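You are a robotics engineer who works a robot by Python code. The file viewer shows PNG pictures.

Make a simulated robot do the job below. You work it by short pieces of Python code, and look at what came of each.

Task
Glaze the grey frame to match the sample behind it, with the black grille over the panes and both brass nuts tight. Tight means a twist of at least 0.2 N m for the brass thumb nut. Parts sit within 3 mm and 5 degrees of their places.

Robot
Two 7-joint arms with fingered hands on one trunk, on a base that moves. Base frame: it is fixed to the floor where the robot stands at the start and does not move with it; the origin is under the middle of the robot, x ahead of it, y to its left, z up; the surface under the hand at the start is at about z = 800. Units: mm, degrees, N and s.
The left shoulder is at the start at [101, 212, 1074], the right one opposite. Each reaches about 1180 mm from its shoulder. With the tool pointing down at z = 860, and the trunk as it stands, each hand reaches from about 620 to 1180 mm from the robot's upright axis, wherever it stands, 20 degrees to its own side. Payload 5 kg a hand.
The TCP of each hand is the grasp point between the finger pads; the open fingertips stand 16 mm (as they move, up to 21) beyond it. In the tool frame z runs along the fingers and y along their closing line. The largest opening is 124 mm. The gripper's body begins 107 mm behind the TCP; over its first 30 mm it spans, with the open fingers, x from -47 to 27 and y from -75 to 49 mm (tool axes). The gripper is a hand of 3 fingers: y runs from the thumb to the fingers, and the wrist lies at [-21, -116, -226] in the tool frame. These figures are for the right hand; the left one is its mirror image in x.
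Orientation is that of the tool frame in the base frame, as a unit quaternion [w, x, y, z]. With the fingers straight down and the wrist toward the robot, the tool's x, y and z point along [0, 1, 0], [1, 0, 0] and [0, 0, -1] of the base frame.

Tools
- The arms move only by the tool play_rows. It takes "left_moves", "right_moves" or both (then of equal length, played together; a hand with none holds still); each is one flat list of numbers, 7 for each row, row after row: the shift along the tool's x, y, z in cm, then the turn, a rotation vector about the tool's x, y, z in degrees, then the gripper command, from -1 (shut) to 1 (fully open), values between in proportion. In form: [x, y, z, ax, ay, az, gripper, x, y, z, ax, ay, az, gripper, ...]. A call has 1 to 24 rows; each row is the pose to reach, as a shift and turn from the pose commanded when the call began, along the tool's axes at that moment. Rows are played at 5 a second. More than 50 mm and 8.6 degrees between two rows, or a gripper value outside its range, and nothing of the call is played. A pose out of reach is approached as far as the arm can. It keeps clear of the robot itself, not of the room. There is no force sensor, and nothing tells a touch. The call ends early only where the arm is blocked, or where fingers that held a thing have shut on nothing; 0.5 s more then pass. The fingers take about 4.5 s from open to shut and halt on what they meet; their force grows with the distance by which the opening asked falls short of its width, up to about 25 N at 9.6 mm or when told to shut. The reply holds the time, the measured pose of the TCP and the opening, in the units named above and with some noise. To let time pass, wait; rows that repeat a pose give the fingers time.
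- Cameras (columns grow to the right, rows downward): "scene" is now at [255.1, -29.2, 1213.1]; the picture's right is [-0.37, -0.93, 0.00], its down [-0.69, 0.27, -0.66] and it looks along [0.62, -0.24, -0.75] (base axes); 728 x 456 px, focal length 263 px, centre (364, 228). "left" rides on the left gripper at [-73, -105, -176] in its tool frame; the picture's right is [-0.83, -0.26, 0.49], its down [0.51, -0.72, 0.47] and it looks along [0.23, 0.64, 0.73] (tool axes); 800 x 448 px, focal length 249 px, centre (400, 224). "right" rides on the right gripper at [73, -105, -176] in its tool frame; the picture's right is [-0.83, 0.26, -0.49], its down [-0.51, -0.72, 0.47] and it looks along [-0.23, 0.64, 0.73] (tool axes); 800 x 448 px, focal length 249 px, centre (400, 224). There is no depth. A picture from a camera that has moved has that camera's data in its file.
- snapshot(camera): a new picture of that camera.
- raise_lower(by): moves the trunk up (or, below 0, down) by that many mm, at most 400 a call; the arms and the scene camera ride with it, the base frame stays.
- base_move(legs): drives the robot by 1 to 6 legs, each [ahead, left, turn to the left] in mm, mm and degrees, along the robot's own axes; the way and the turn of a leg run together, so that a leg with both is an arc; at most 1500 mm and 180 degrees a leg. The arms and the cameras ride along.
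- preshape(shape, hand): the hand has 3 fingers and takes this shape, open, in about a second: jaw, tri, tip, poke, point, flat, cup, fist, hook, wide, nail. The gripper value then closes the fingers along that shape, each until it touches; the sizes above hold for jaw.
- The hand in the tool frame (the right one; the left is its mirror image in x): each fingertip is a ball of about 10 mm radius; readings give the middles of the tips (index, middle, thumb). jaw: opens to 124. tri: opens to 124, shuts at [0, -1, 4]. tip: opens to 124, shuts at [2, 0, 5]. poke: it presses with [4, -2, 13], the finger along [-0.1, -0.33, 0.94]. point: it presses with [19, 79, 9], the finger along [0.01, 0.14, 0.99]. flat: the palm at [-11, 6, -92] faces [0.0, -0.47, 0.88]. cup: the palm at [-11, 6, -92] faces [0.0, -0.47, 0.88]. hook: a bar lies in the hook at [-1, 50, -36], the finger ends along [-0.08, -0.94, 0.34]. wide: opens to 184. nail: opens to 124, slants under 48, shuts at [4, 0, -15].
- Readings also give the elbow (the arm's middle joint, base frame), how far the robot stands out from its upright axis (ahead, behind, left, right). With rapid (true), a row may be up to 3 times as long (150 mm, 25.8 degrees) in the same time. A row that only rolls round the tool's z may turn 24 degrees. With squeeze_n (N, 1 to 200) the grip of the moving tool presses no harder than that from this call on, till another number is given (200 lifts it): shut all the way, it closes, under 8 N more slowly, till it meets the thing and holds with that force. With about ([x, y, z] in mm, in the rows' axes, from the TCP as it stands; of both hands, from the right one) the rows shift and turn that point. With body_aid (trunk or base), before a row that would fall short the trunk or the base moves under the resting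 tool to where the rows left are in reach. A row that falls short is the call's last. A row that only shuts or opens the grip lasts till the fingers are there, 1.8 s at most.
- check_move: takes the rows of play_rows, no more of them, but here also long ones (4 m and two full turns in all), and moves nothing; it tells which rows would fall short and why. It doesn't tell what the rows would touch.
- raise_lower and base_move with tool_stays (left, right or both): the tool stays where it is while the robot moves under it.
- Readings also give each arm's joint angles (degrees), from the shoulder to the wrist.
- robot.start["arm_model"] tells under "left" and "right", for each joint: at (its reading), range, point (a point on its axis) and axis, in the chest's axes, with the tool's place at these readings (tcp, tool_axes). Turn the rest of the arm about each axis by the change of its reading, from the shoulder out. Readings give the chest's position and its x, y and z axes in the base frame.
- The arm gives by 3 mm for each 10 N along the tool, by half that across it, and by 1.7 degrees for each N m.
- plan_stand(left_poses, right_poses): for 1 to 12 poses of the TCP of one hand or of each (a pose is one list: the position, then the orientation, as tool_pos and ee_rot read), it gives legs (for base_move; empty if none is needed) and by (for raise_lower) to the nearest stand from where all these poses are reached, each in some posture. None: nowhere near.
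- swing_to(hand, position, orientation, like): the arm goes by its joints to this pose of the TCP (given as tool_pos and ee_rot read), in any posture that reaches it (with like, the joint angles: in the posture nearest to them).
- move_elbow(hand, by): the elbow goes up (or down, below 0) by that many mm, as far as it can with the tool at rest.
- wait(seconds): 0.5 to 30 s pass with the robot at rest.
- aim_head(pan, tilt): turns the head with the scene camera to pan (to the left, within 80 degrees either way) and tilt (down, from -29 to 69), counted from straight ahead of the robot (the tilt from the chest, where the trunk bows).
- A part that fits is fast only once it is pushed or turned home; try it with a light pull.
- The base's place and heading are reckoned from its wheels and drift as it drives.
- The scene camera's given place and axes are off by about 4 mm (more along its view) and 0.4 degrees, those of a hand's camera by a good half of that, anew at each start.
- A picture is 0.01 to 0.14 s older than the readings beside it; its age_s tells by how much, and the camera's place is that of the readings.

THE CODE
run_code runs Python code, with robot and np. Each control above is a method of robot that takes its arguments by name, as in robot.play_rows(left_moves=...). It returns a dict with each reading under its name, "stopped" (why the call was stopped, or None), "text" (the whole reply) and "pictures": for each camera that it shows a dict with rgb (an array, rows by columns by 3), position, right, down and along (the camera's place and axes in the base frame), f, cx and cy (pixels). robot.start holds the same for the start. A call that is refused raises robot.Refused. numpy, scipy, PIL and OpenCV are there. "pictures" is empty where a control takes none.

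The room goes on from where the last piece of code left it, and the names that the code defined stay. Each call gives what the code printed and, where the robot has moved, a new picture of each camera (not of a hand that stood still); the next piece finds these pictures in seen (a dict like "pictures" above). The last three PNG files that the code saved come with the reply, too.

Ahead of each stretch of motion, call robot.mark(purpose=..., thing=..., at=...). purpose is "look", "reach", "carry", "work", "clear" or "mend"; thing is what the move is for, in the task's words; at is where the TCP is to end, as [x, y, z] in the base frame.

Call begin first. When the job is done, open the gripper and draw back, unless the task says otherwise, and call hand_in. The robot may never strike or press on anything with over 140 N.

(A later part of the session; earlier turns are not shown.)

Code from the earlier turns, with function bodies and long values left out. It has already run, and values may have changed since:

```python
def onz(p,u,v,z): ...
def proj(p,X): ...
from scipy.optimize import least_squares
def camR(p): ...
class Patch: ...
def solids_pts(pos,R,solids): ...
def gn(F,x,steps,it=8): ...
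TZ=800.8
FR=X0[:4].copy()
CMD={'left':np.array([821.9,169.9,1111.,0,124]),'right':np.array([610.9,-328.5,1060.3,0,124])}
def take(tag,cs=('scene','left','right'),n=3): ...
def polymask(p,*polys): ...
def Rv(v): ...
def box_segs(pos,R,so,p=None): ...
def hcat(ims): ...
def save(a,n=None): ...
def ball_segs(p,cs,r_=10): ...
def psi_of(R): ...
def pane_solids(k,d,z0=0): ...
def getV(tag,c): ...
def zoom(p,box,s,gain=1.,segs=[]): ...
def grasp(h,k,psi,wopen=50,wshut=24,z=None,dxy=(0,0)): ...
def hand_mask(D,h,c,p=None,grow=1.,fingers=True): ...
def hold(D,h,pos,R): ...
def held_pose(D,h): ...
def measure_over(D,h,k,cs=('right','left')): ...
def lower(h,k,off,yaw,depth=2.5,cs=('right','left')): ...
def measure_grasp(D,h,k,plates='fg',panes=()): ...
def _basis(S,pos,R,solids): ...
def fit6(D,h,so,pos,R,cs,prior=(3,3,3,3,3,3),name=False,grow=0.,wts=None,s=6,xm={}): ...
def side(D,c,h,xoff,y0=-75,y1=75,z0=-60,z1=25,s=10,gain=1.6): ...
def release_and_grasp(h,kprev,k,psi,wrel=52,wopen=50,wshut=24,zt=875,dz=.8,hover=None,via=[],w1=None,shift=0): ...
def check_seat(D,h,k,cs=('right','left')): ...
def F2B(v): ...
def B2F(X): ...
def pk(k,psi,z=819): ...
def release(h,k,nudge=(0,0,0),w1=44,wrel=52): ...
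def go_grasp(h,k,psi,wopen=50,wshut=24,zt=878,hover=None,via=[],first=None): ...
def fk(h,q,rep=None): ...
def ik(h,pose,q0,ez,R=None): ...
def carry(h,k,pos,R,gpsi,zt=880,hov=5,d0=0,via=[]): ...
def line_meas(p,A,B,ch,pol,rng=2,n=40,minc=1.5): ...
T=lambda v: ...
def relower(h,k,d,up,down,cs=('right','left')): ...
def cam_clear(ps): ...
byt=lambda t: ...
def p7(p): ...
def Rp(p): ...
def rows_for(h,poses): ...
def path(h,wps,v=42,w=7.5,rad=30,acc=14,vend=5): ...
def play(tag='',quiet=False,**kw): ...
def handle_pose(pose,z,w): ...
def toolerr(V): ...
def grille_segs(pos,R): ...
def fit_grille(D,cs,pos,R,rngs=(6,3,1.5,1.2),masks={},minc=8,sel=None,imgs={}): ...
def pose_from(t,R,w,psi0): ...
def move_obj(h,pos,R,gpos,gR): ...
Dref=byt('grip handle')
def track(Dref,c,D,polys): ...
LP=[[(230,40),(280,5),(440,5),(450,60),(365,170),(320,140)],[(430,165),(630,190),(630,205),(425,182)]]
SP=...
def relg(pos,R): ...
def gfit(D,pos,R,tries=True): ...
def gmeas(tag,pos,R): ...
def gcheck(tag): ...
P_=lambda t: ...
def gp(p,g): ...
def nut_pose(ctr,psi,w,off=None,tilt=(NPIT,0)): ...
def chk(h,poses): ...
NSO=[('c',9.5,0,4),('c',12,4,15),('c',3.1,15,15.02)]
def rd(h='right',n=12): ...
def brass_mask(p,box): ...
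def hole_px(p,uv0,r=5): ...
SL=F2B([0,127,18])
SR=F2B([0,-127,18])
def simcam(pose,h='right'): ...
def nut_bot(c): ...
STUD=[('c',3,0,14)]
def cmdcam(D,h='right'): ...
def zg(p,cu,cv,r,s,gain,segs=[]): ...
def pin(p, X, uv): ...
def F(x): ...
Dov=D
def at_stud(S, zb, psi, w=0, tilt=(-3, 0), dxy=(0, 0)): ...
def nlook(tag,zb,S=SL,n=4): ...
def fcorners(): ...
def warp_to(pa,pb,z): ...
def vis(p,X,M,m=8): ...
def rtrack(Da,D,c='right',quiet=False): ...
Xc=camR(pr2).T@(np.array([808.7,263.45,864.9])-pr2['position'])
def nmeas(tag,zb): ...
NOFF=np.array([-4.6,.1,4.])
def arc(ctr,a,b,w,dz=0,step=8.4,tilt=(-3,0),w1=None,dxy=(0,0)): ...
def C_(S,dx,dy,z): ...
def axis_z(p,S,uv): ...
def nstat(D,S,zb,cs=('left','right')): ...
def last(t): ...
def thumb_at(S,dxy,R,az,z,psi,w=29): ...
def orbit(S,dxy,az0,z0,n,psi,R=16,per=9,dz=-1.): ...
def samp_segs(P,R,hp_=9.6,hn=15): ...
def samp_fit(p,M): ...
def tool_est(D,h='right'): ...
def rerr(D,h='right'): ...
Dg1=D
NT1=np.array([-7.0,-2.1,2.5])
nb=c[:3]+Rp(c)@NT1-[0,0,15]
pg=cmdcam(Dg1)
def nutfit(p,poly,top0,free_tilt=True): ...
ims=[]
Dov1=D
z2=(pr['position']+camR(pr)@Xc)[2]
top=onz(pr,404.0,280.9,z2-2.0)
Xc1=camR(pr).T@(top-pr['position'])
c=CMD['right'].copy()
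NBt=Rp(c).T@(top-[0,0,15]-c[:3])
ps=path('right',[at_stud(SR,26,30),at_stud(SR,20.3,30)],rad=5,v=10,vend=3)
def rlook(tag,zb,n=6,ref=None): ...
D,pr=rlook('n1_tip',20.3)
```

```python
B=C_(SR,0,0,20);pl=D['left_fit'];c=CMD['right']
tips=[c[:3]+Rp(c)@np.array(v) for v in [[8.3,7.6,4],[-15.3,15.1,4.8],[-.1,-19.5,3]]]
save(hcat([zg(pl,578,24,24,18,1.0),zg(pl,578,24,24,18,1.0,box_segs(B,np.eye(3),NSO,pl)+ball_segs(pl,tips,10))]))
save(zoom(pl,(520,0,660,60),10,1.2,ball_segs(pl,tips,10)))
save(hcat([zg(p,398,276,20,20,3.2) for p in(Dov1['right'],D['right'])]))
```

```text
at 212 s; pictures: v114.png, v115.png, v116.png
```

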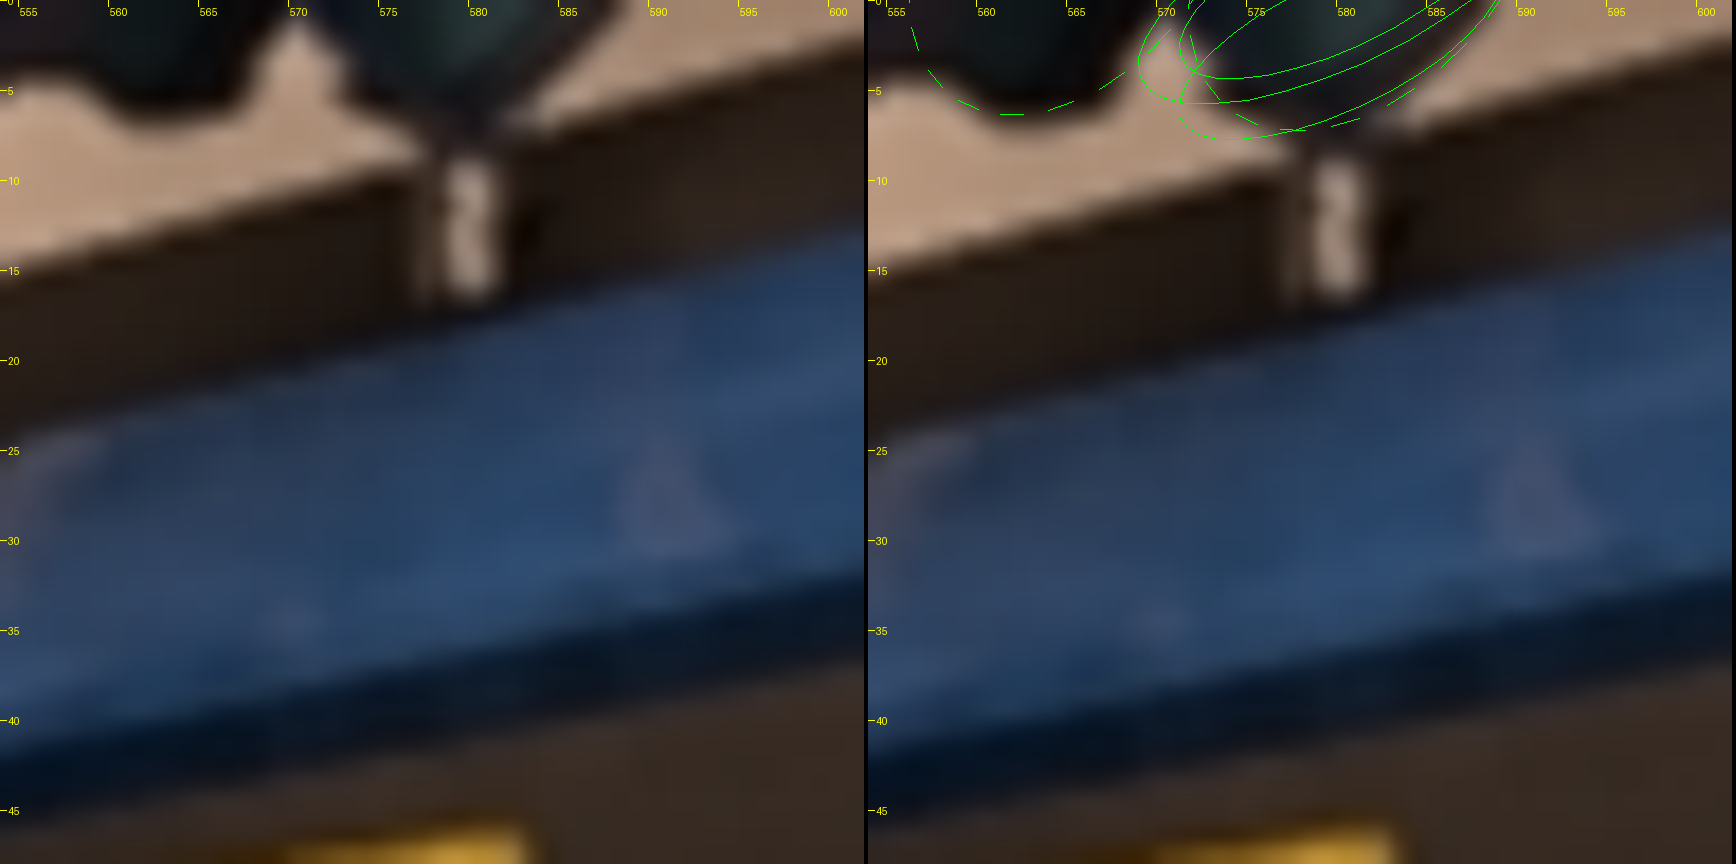

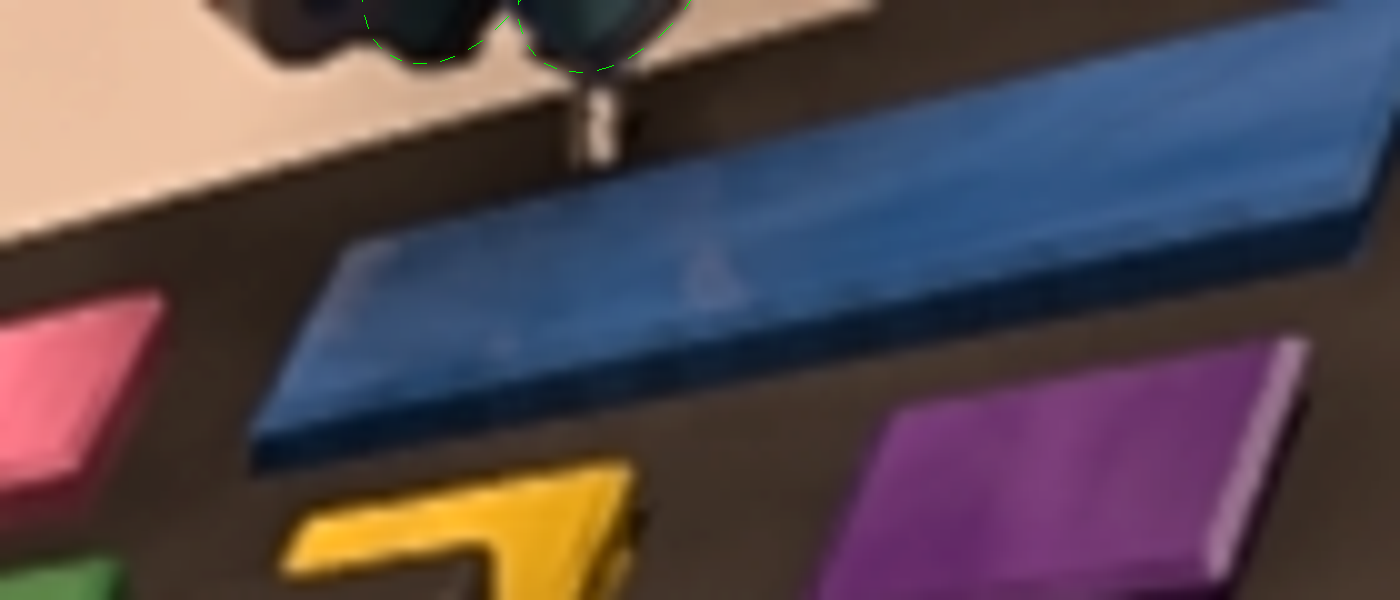

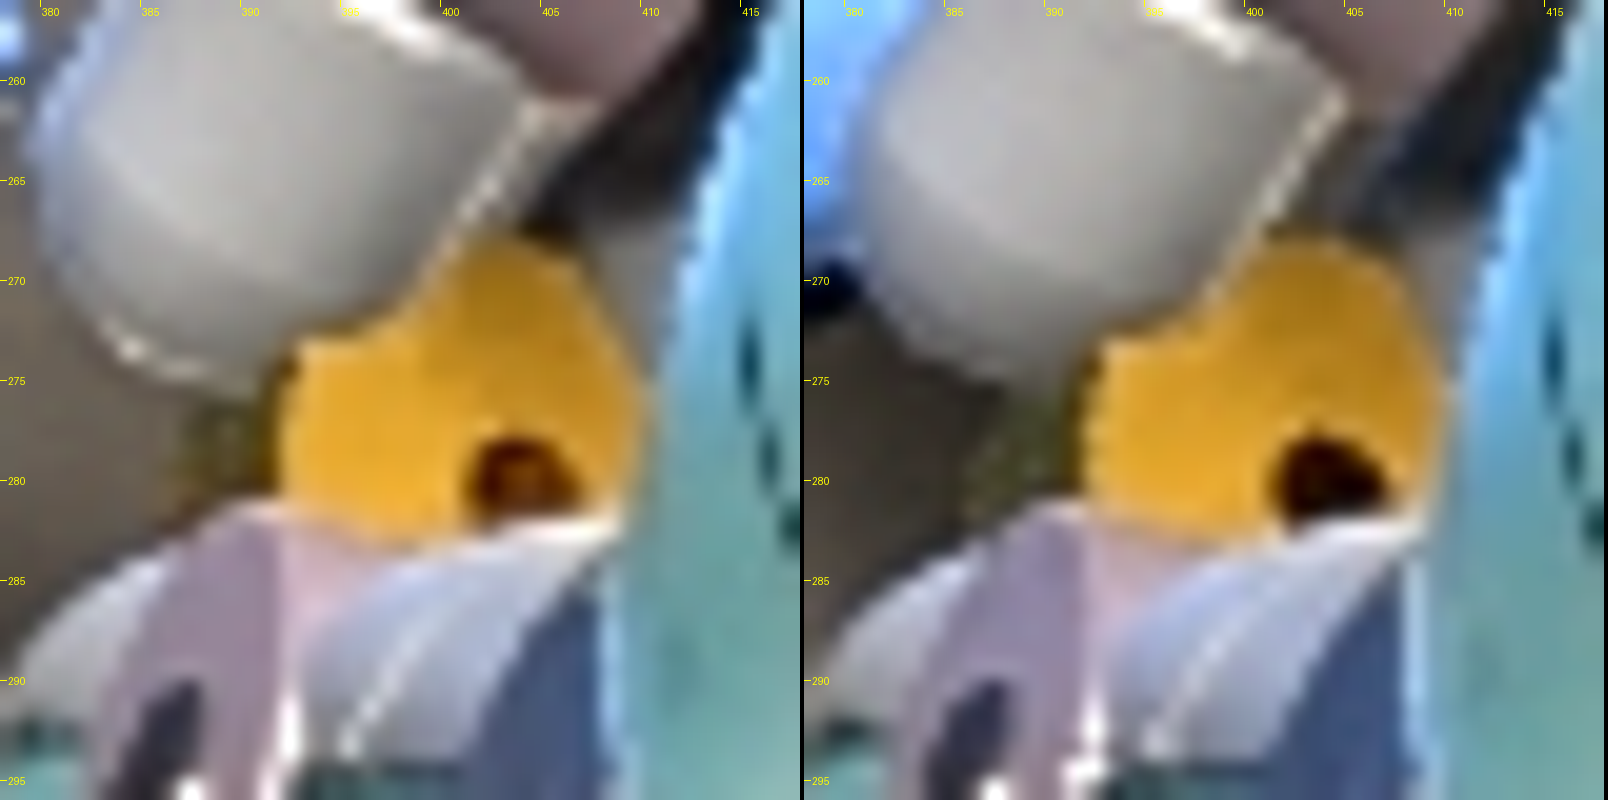

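```python
pr0=Dov1['right_fit'];top=onz(pr0,404.0,280.9,z2-.1);Xc1=camR(pr0).T@(top-pr0['position'])
top=pr['position']+camR(pr)@Xc1;print(top-SR)
c=CMD['right'].copy();NBt=Rp(c).T@(top-[0,0,15]-c[:3]);print(NBt)
play('n1_on',right=[at_stud(SR,z,30) for z in(20.5,18.5,16.5,14.5)])
D,pr=rlook('n1_on',14.5);print(pr['position']+camR(pr)@Xc1-SR+[0,0,3])
```

```text
[-1.5   0.45 18.89]
[-7.74 -1.22 16.72]
76 n1_on right t 213.7 cmd [751.14  32.27 847.42  30.     0.    -3.     0.  ] err [0.56 0.63 1.08] [-0.16  0.11 -0.16] w 11.0 [[8.4, 7.8, 4.8], [-15.8, 15.6, 4.6], [-0.1, -20.1, 2.9]] [125.5, 36.5, -88.4, 112.3, -121.5, 64.6, -127.3]
track scene 84 [-0.66 -1.09] [-0.07 -0.91  2.45 -0.24 -0.03  0.05] 0.223
track left 66 [-0.05  0.13] [-0.17 -0.07  0.03  0.02  0.03  0.  ] 0.039
rtrack 32 [ 0.34 -0.96 -0.19 -0.08  0.05 -0.24] 0.08
tool [ 0.52  0.06  0.88 -0.29  0.08 -0.01]
[ 0.13 -0.01 14.01]
at 214 s; pictures: scene, right, v117.png
```

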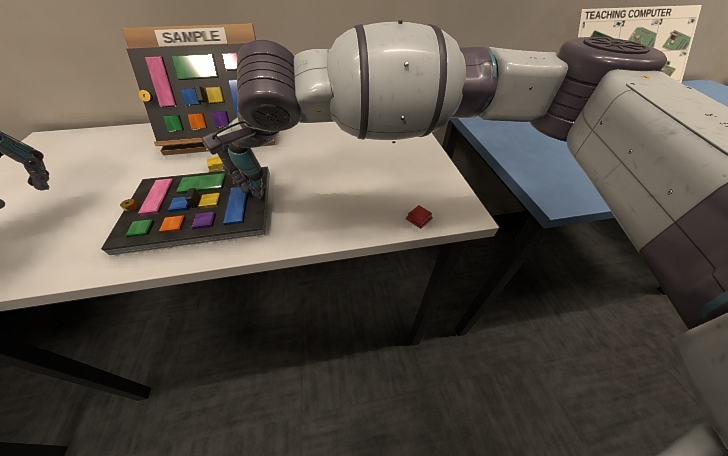

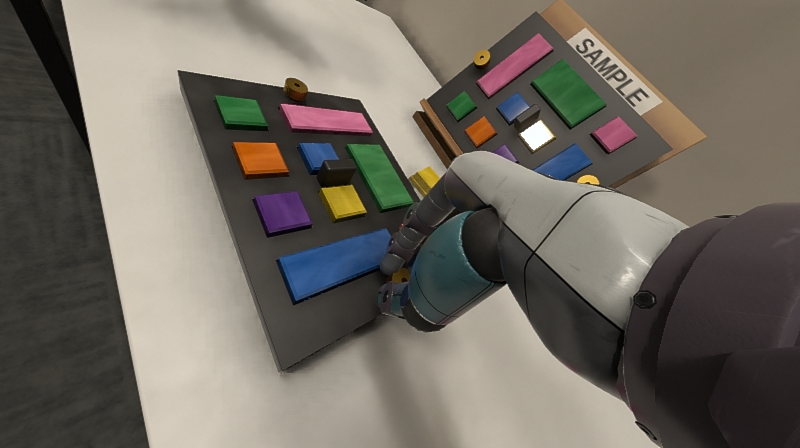

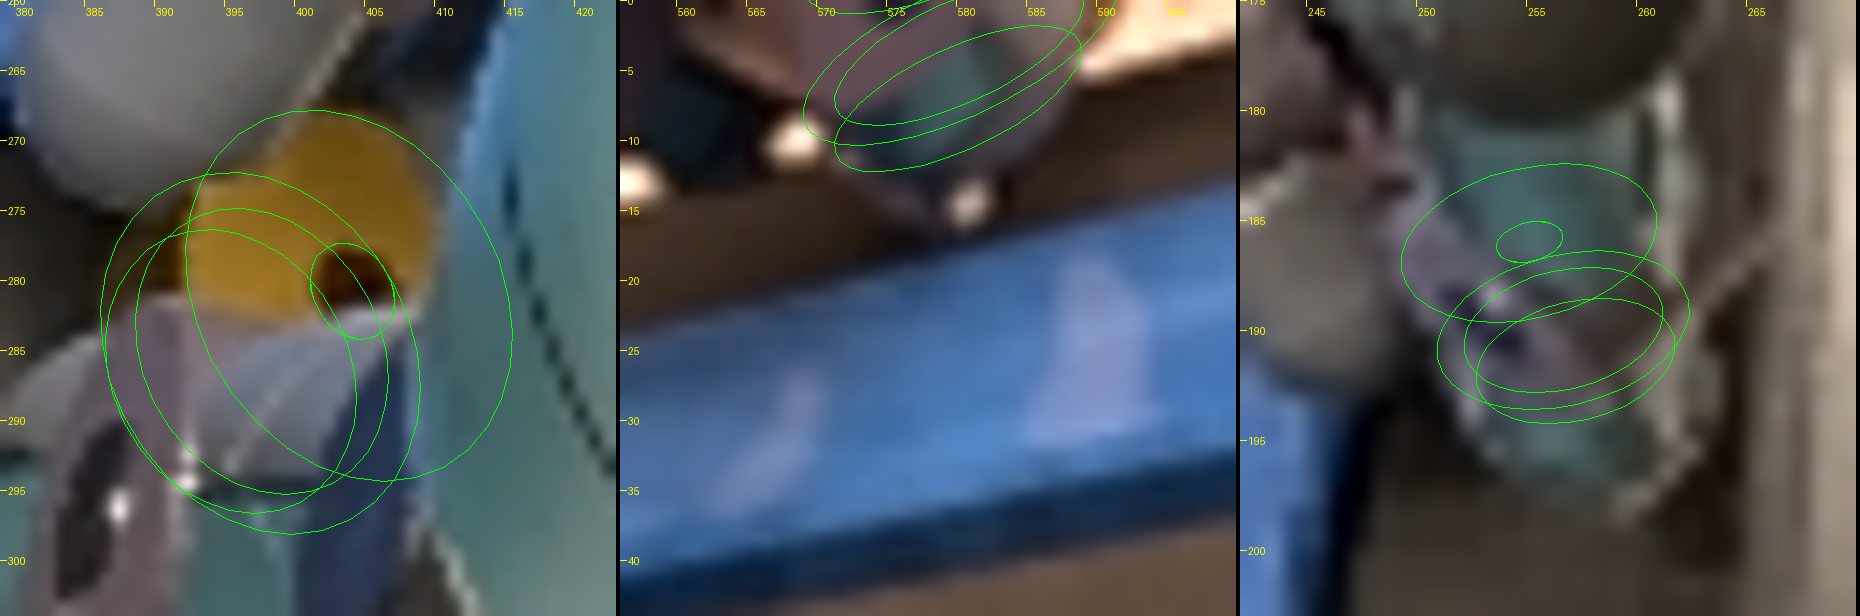

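```python
NOFF0=NOFF.copy();NOFF=np.array([-7.3,-1.9,4.])
r1=[at_stud(SR,12,30),at_stud(SR,9.6,30)];ctr=r1[-1][:3]+Rp(r1[-1])@NOFF;print(ctr-C_(SR,0,0,0))
r1+=arc(ctr,30,-100,0,dz=-.2)
print(len(r1),chk('right',r1),cam_clear(r1))
robot.mark(purpose='work',thing='second brass nut',at=[float(v) for v in r1[-1][:3]])
play('n1_turn1',right=r1)
D=take('n1_turn1',n=6);track(Dov,'left',D,LP);pr=cmdcam(D);B=C_(SR,0,0,10.7)
save(hcat([zg(pr,*proj(pr,B+[0,0,10]),22,14,2,box_segs(B,np.eye(3),NSO,pr)),zg(D['left_fit'],578,22,22,14,1.5,box_segs(B,np.eye(3),NSO,D['left_fit'])),zg(D['scene'],256,190,14,22,1.8)]))
```

```text
[-1.38 -0.29 22.26]
19 every row is in reach [213.89 149.68 180.52 191.49]
77 n1_turn1 right t 218.0 cmd [ 760.23   22.18  842.32 -100.      0.     -3.      0.  ] err [-0.13 -0.78  2.58] [ 0.11 -0.15  0.25] w 9.9 [[8.4, 7.8, 4.8], [-16.6, 13.6, 4.0], [3.0, -18.8, 4.5]] [145.3, 4.7, -117.0, 79.9, -75.5, 108.5, -13.6]
track left 66 [-0.09  0.47] [-0.15 -0.25 -0.08  0.05  0.02  0.04] 0.071
at 218 s; pictures: scene, right, v118.png
```

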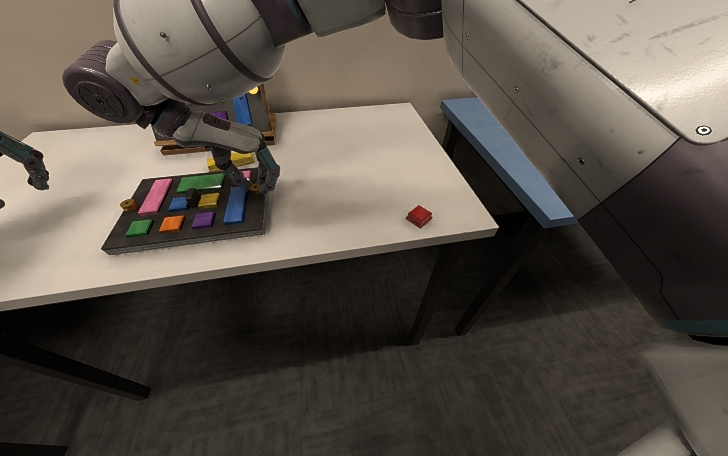

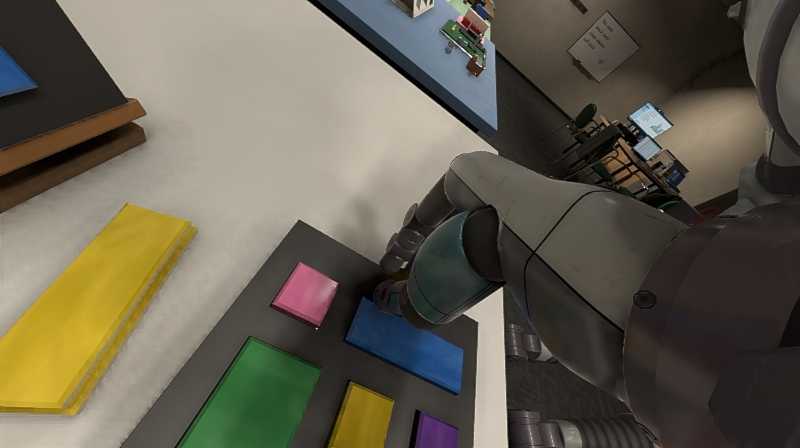

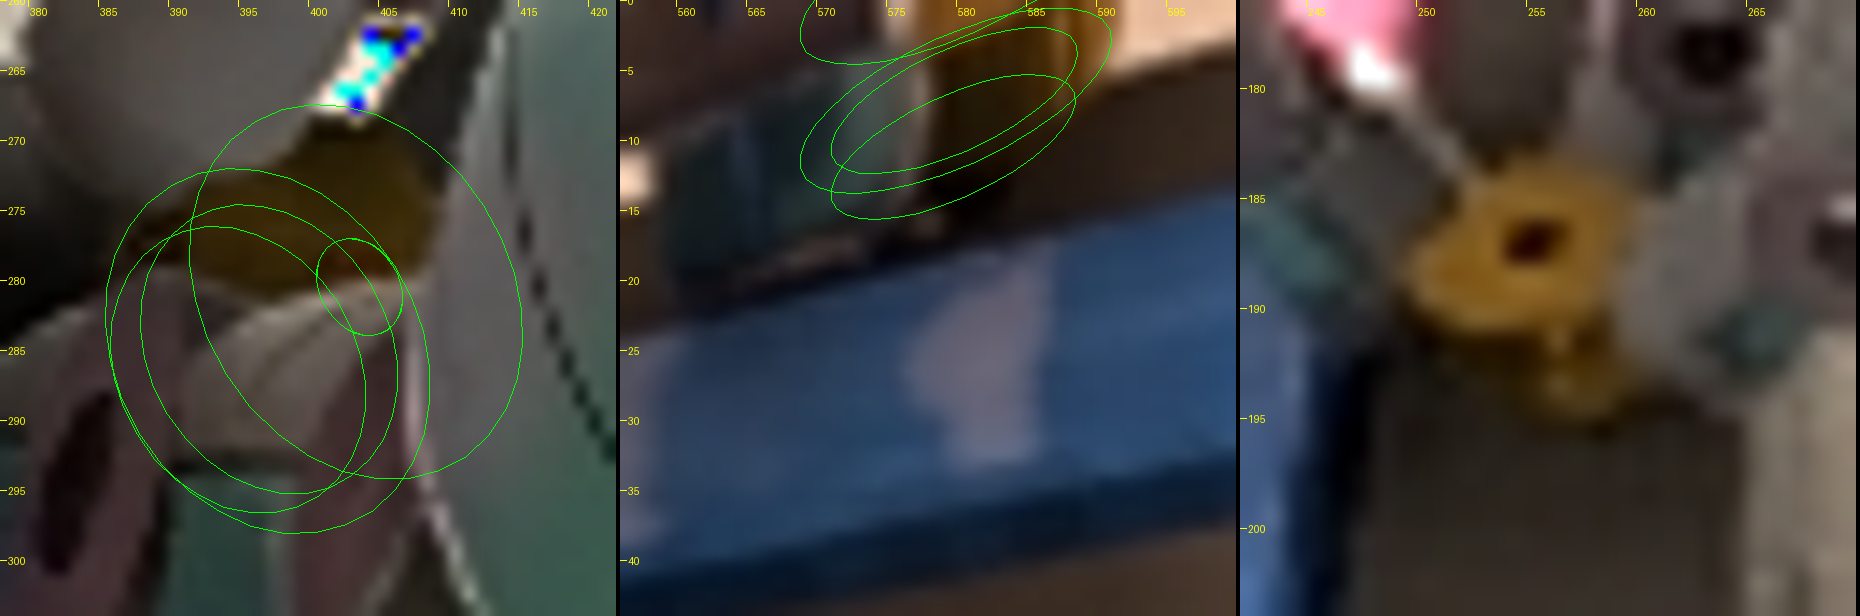

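```python
c=CMD['right'].copy();a=c.copy();a[2]+=2;b=a.copy();b[4]=29
NOFF=NOFF0.copy();TH=np.array([.6,-23.,3.4]);dxy=(-1.2,-.2)
r1=[a,b,thumb_at(SR,dxy,21,66,31,-96)]
orb=[thumb_at(SR,dxy,16,62-45*i,31.6-.65*i/8,min(0,-91+4.4*i)) for i in range(0,21)]
print(chk('right',r1+orb))
play('n1_spin1',right=r1+orb)
def rl2(tag,zb,n=8):
    D=take(tag,n=n);track(Dov,'left',D,LP);pr=cmdcam(D);B=C_(SR,0,0,zb)
    track(last('n1_hover'),'scene',D,[[(104,248),(125,222),(268,212),(268,240),(104,258)],[(400,200),(500,200),(500,245),(400,245)]])
    f=lambda p:box_segs(B,np.eye(3),NSO,p)
    save(hcat([zg(pr,*proj(pr,B+[0,0,10]),22,14,2.,f(pr)),zg(D['left_fit'],578,22,22,14,1.5,f(D['left_fit'])),zg(D['scene_fit'],256,190,14,22,1.8,f(D['scene_fit']))]));return D
D=rl2('n1_spin1',9)
```

```text
every row is in reach
78 n1_spin1 right t 224.3 cmd [768.73   9.28 850.74  -3.    29.    -3.     0.  ] err [0.97 1.52 2.26] [-0.33  0.01  0.07] w 27.3 [[7.4, 23.8, 5.0], [-15.8, 24.7, 4.5], [-3.7, -25.5, 4.0]] [150.2, 26.8, -117.4, 111.7, -119.0, 67.2, -82.8]
track left 66 [0.09 0.16] [-0.03  0.25 -0.23  0.04  0.01 -0.02] 0.046
track scene 26 [0.22 0.01] [-0.08  0.04 -0.65  0.02 -0.01 -0.02] 0.046
at 224 s; pictures: scene, right, v119.png
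```

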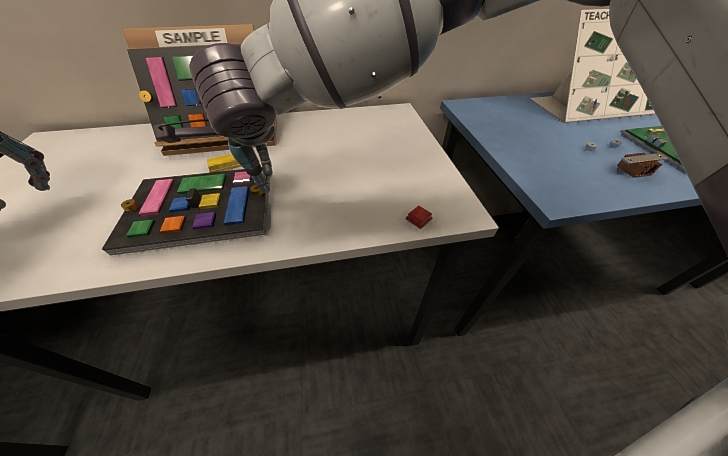

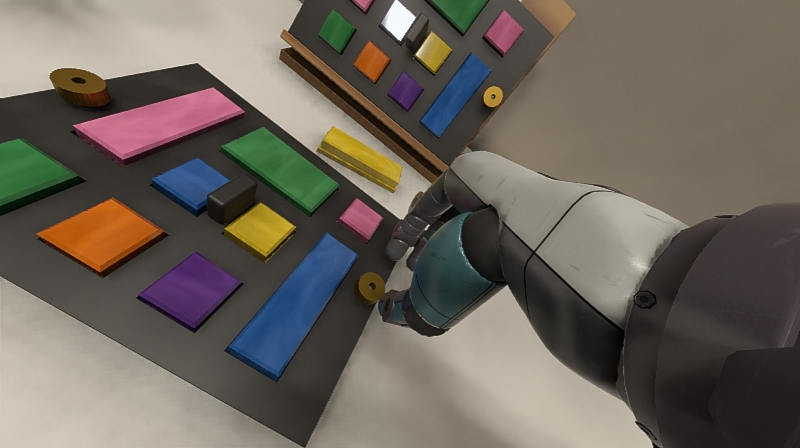

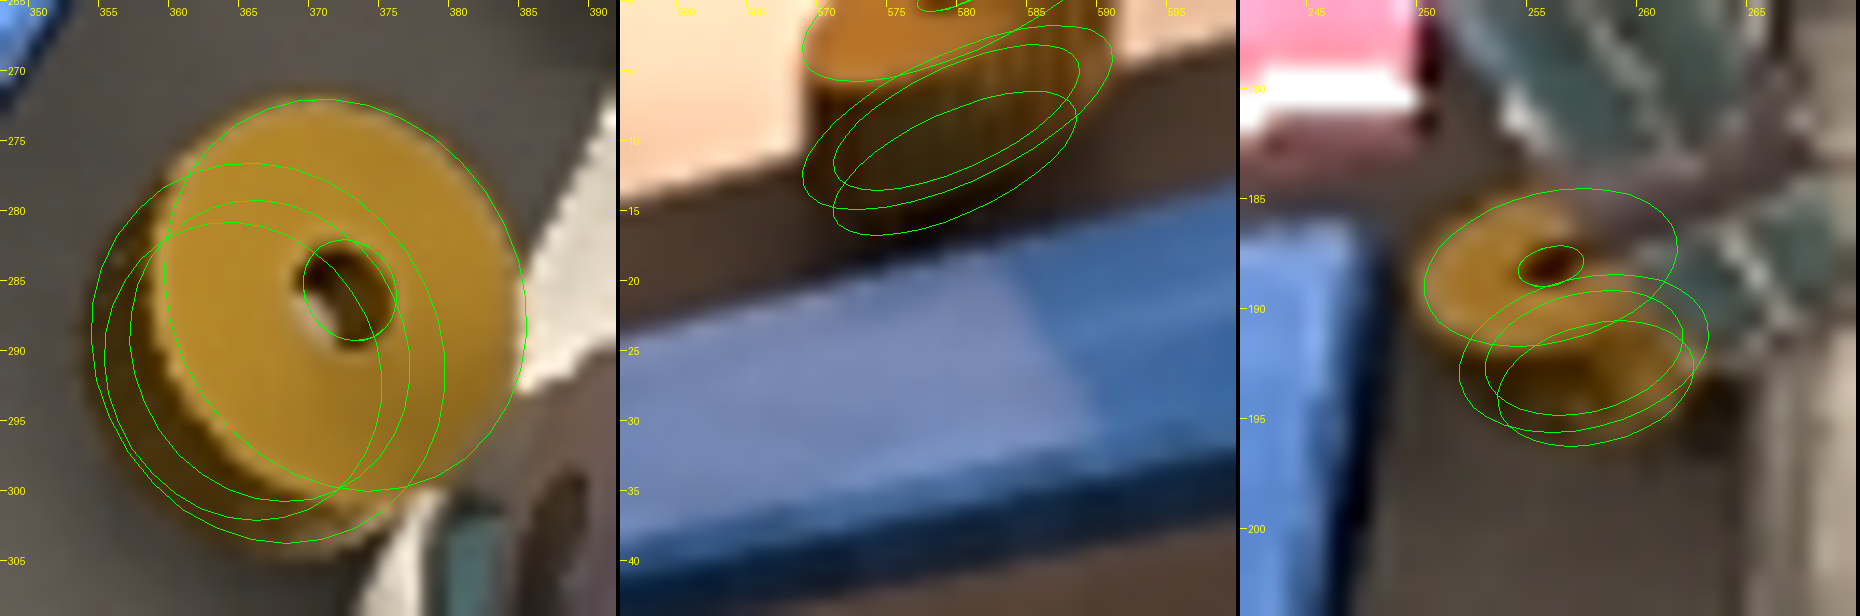

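```python
def rz(D):
    p=D['left_fit'];a=p['rgb'][...,0].astype(float);zs=[]
    for u in range(571,580):
        g=-np.diff(a[:13,u]);i=np.argmax(g[1:-1])+1;w=np.clip(g[i-1:i+2],0,None);v=(w*np.arange(i,i+3)).sum()/w.sum()
        so=least_squares(lambda z:np.linalg.norm((onz(p,u+.5,v,FR[2]+z[0])-SR)[:2])-12,[30.]);zs.append(so.x[0]-15)
    return np.round(np.median(zs),2),np.round(np.std(zs),2)
print(rz(D));Ds1=D
orb=[thumb_at(SR,dxy,16,242-44.3*i,29.8-.6*i/8,0) for i in range(1,19)]
play('n1_spin2',right=orb)
D=rl2('n1_spin2',7);print(rz(D))
```

```text
(np.float64(8.43), np.float64(0.09))
79 n1_spin2 right t 228.5 cmd [760.88  28.84 849.22   0.    29.    -3.     0.  ] err [-1.18  1.46  0.58] [-0.16  0.24 -0.09] w 29.9 [[7.4, 23.8, 5.0], [-15.8, 24.7, 4.5], [0.3, -26.7, 3.7]] [149.9, 25.5, -117.0, 111.9, -119.2, 66.1, -83.5]
track left 66 [-0.05  0.15] [-0.07  0.08 -0.18  0.02  0.02  0.01] 0.033
track scene 26 [0.24 0.09] [-0.16  0.02 -0.74  0.02  0.   -0.01] 0.05600000000000001
(np.float64(7.09), np.float64(0.11))
at 228 s; pictures: scene, right, v120.png
```

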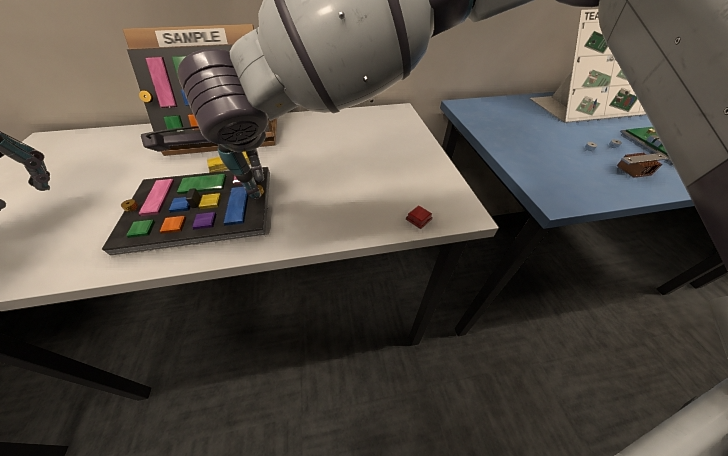

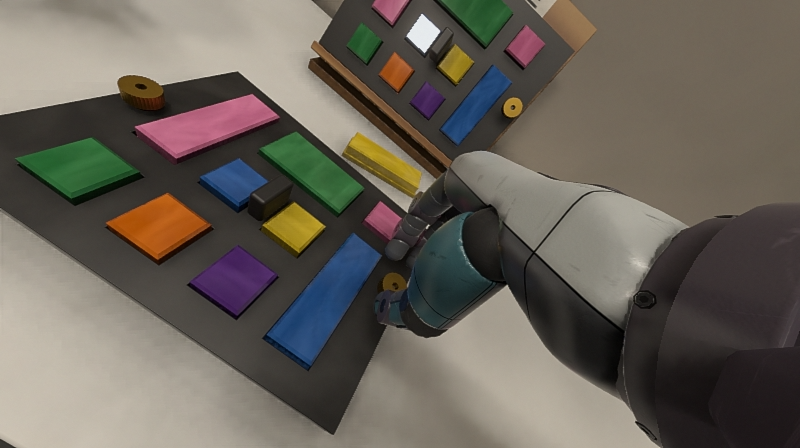

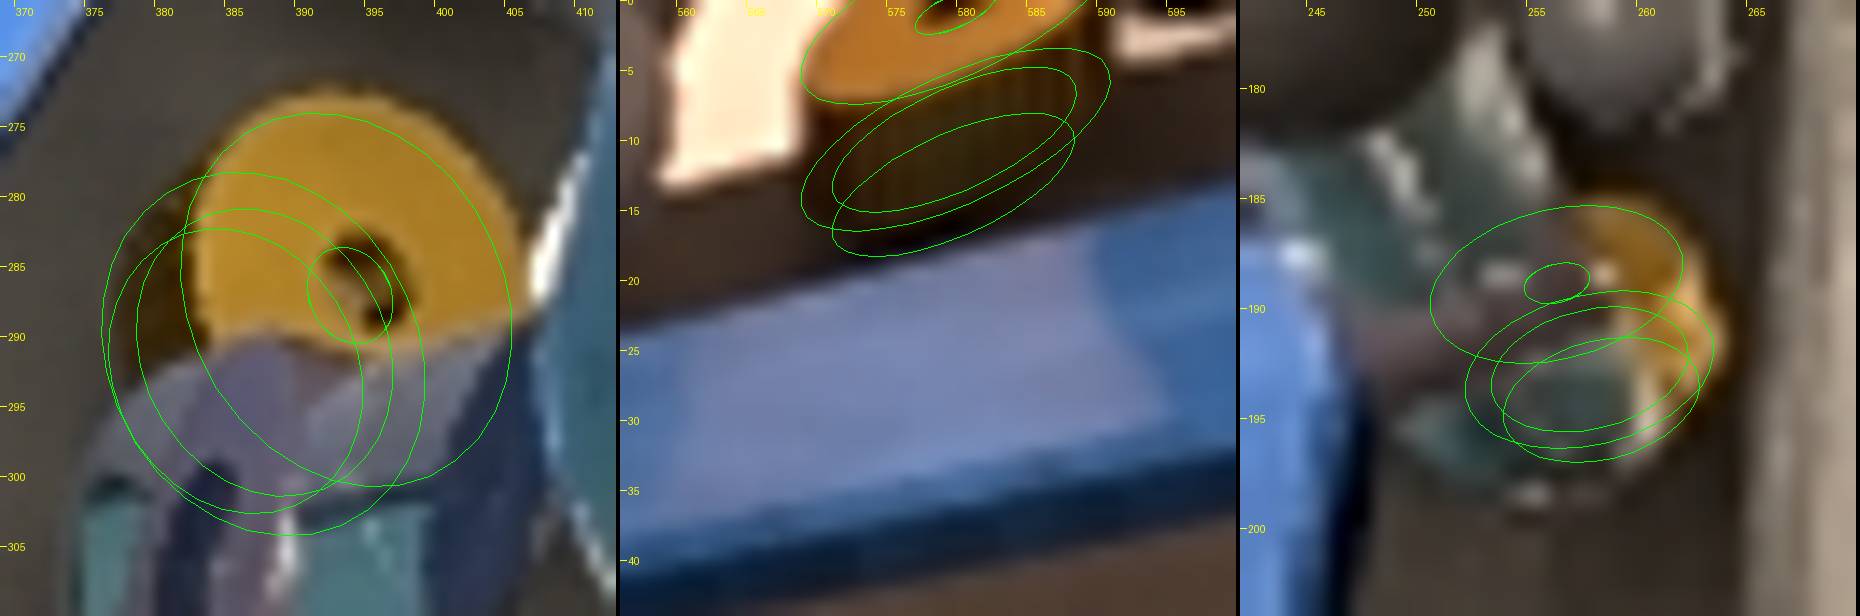

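```python
Ds2=D
orb=[thumb_at(SR,dxy,16,164.6-45.5*i,28.1-.3*i/8,-.7*i) for i in range(1,9)]
play('n1_spin3',right=orb)
D=rl2('n1_spin3',7);print(rz(D))
pr=rtrack(Dov1,D);print(tool_est(D))
save(hcat([zg(d['right'],394,286,18,22,1.8) for d in(Ds2,D)]))
```

```text
80 n1_spin3 right t 230.6 cmd [761.04  27.69 848.57  -5.6   29.    -3.     0.  ] err [ 0.06 -0.39  2.63] [-0.09  0.16  0.08] w 28.6 [[7.4, 23.8, 5.0], [-15.8, 24.7, 4.5], [0.3, -26.7, 3.7]] [150.0, 24.3, -116.8, 111.5, -118.3, 69.7, -79.0]
track left 66 [-0.02 -0.09] [-0.04  0.13 -0.12 -0.01  0.02 -0.01] 0.036
track scene 26 [ 0.24 -0.12] [-0.15  0.02  0.13 -0.02 -0.03 -0.03] 0.061
(np.float64(6.71), np.float64(0.1))
rtrack 33 [ 0.98 -0.65 -1.2   0.02  0.   -0.05] 0.37
[-0.06 -0.18  1.72 -0.13 -0.03  0.3 ]
at 231 s; pictures: scene, right, v121.png, v122.png
```

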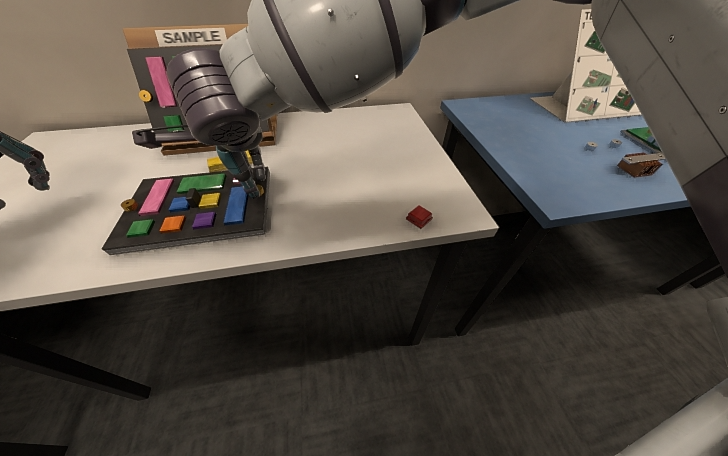

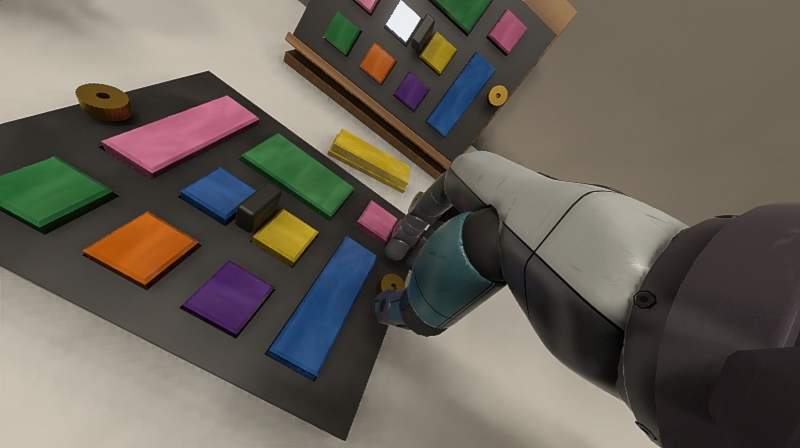

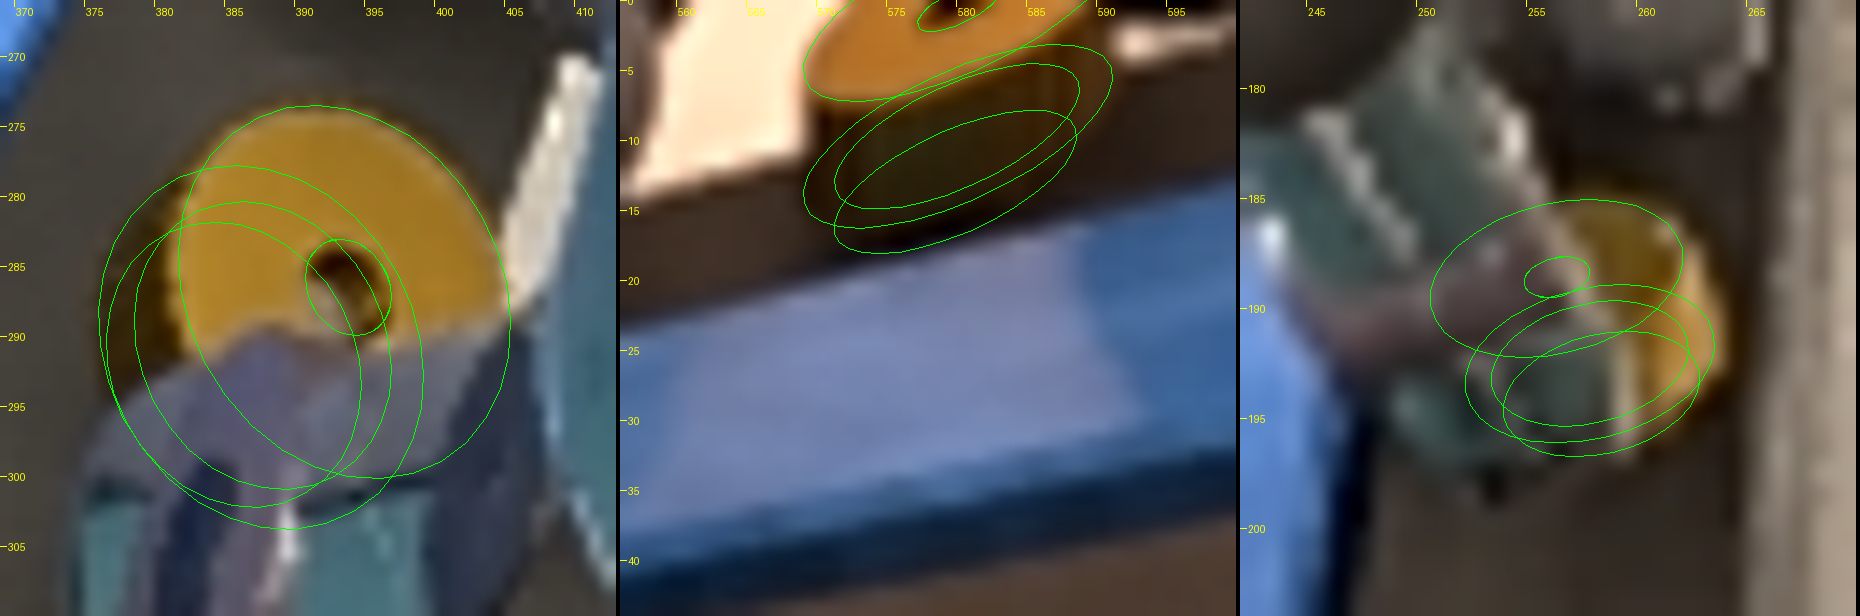

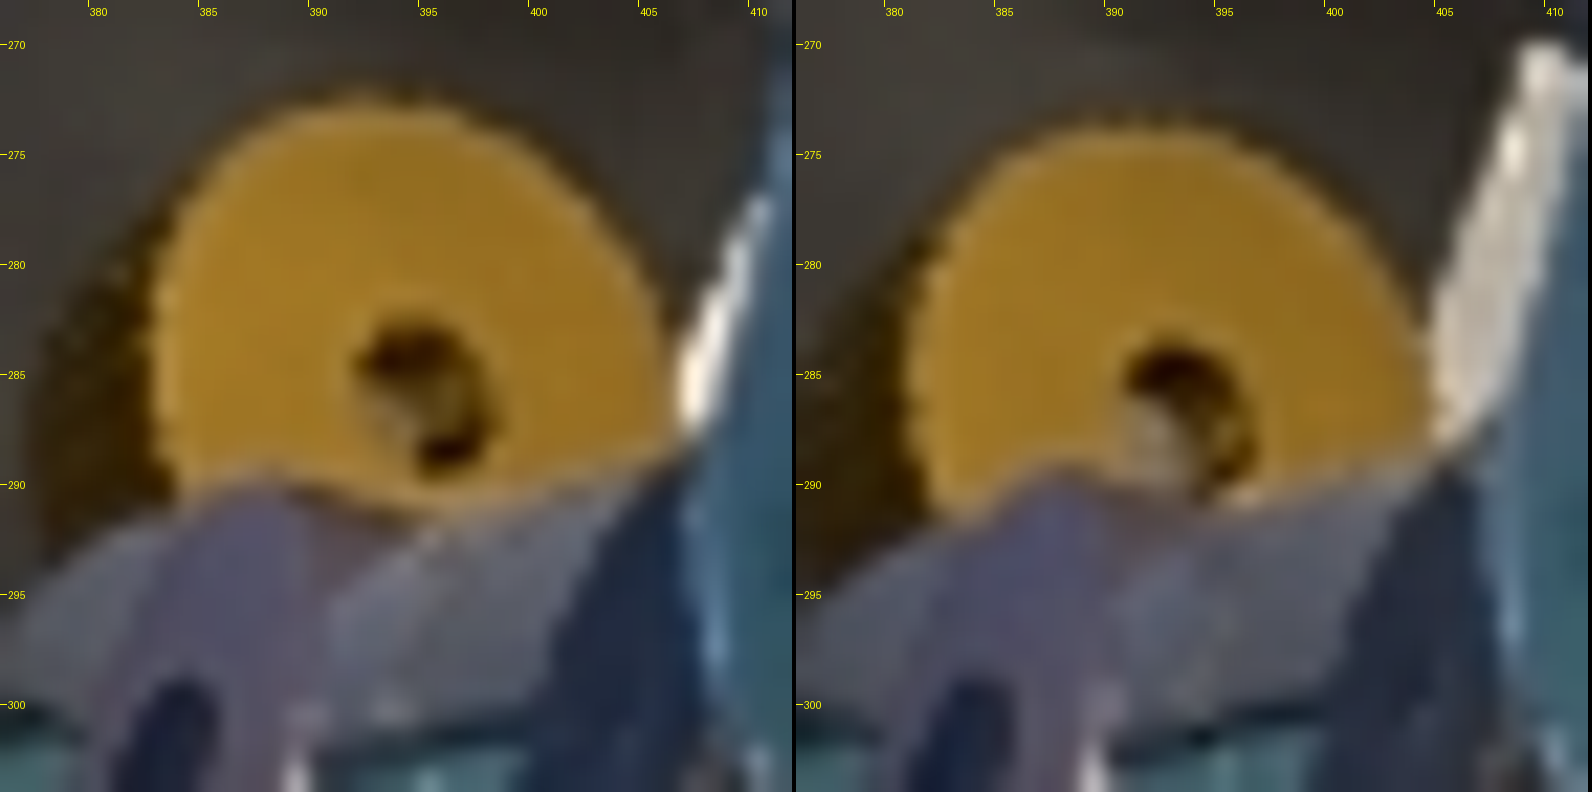

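```python
cT=C_(SR,-1.0,-.2,19.8)
rows=[nut_pose(C_(SR,2,-.8,28),-8,28),nut_pose(cT+[0,0,6],-10,27),nut_pose(cT+[0,0,2],-10,27),nut_pose(cT,-10,27),nut_pose(cT,-10,0)]
robot.mark(purpose='work',thing='second brass nut',at=[float(v) for v in nut_pose(cT,-46,0)[:3]])
play('n1_tgrip',right=rows,squeeze_n=20)
Da=rl2('n1_tgrip',7);rtrack(last('n1_spin3'),Da);print(tool_est(Da),rerr(Da))
play('n1_tight',right=arc(cT,-10,-46,0,step=7))
D=rl2('n1_tight',7);rtrack(Da,D);print(tool_est(D),rerr(D),rz(D))
```

```text
81 n1_tgrip right t 233.2 cmd [754.21  29.78 839.96 -10.     0.    -3.     0.  ] err [ 0.29 -0.38  1.14] [-0.06  0.08  0.09] w 15.4 [[9.2, 14.7, 5.8], [-15.9, 16.0, 5.2], [1.2, -17.7, 2.6]] [149.3, 22.9, -116.7, 111.8, -118.3, 73.1, -73.8]
track left 66 [ 0.01 -0.01] [-0.08 -0.04  0.05 -0.    0.01 -0.01] 0.024
track scene 26 [ 0.09 -0.1 ] [-0.07  0.01  0.32 -0.01 -0.02 -0.02] 0.051000000000000004
rtrack 34 [ 1.12  0.13 -0.67  0.06 -0.02 -0.01] 0.07
[-0.2  -0.63  1.01  0.09  0.05  0.21] (array([0.07, 0.09, 0.16]), array([-0.06,  0.08,  0.09]))
82 n1_tight right t 235.1 cmd [756.81  28.61 839.96 -46.     0.    -3.     0.  ] err [1.69 1.29 0.64] [0.14 0.04 0.05] w 15.5 [[9.2, 13.5, 4.8], [-14.8, 16.8, 4.8], [-1.6, -19.5, 2.4]] [147.2, 14.0, -114.7, 101.9, -104.7, 93.3, -48.3]
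track left 66 [ 0.03 -0.38] [-0.36 -0.01  0.18 -0.05  0.05 -0.05] 0.087
track scene 26 [ 0.28 -0.06] [-0.33  0.02  0.28 -0.   -0.02 -0.03] 0.054000000000000006
rtrack 24 [ 0.57 -0.93 -0.75  0.12 -0.16 -0.02] 0.24
[ 0.97  0.24  1.14  0.24 -0.11  0.27] (array([ 0.16, -0.01,  0.11]), array([0.14, 0.04, 0.05])) (np.float64(6.87), np.float64(0.14))
at 235 s; pictures: scene, right, v123.png, v124.png
```

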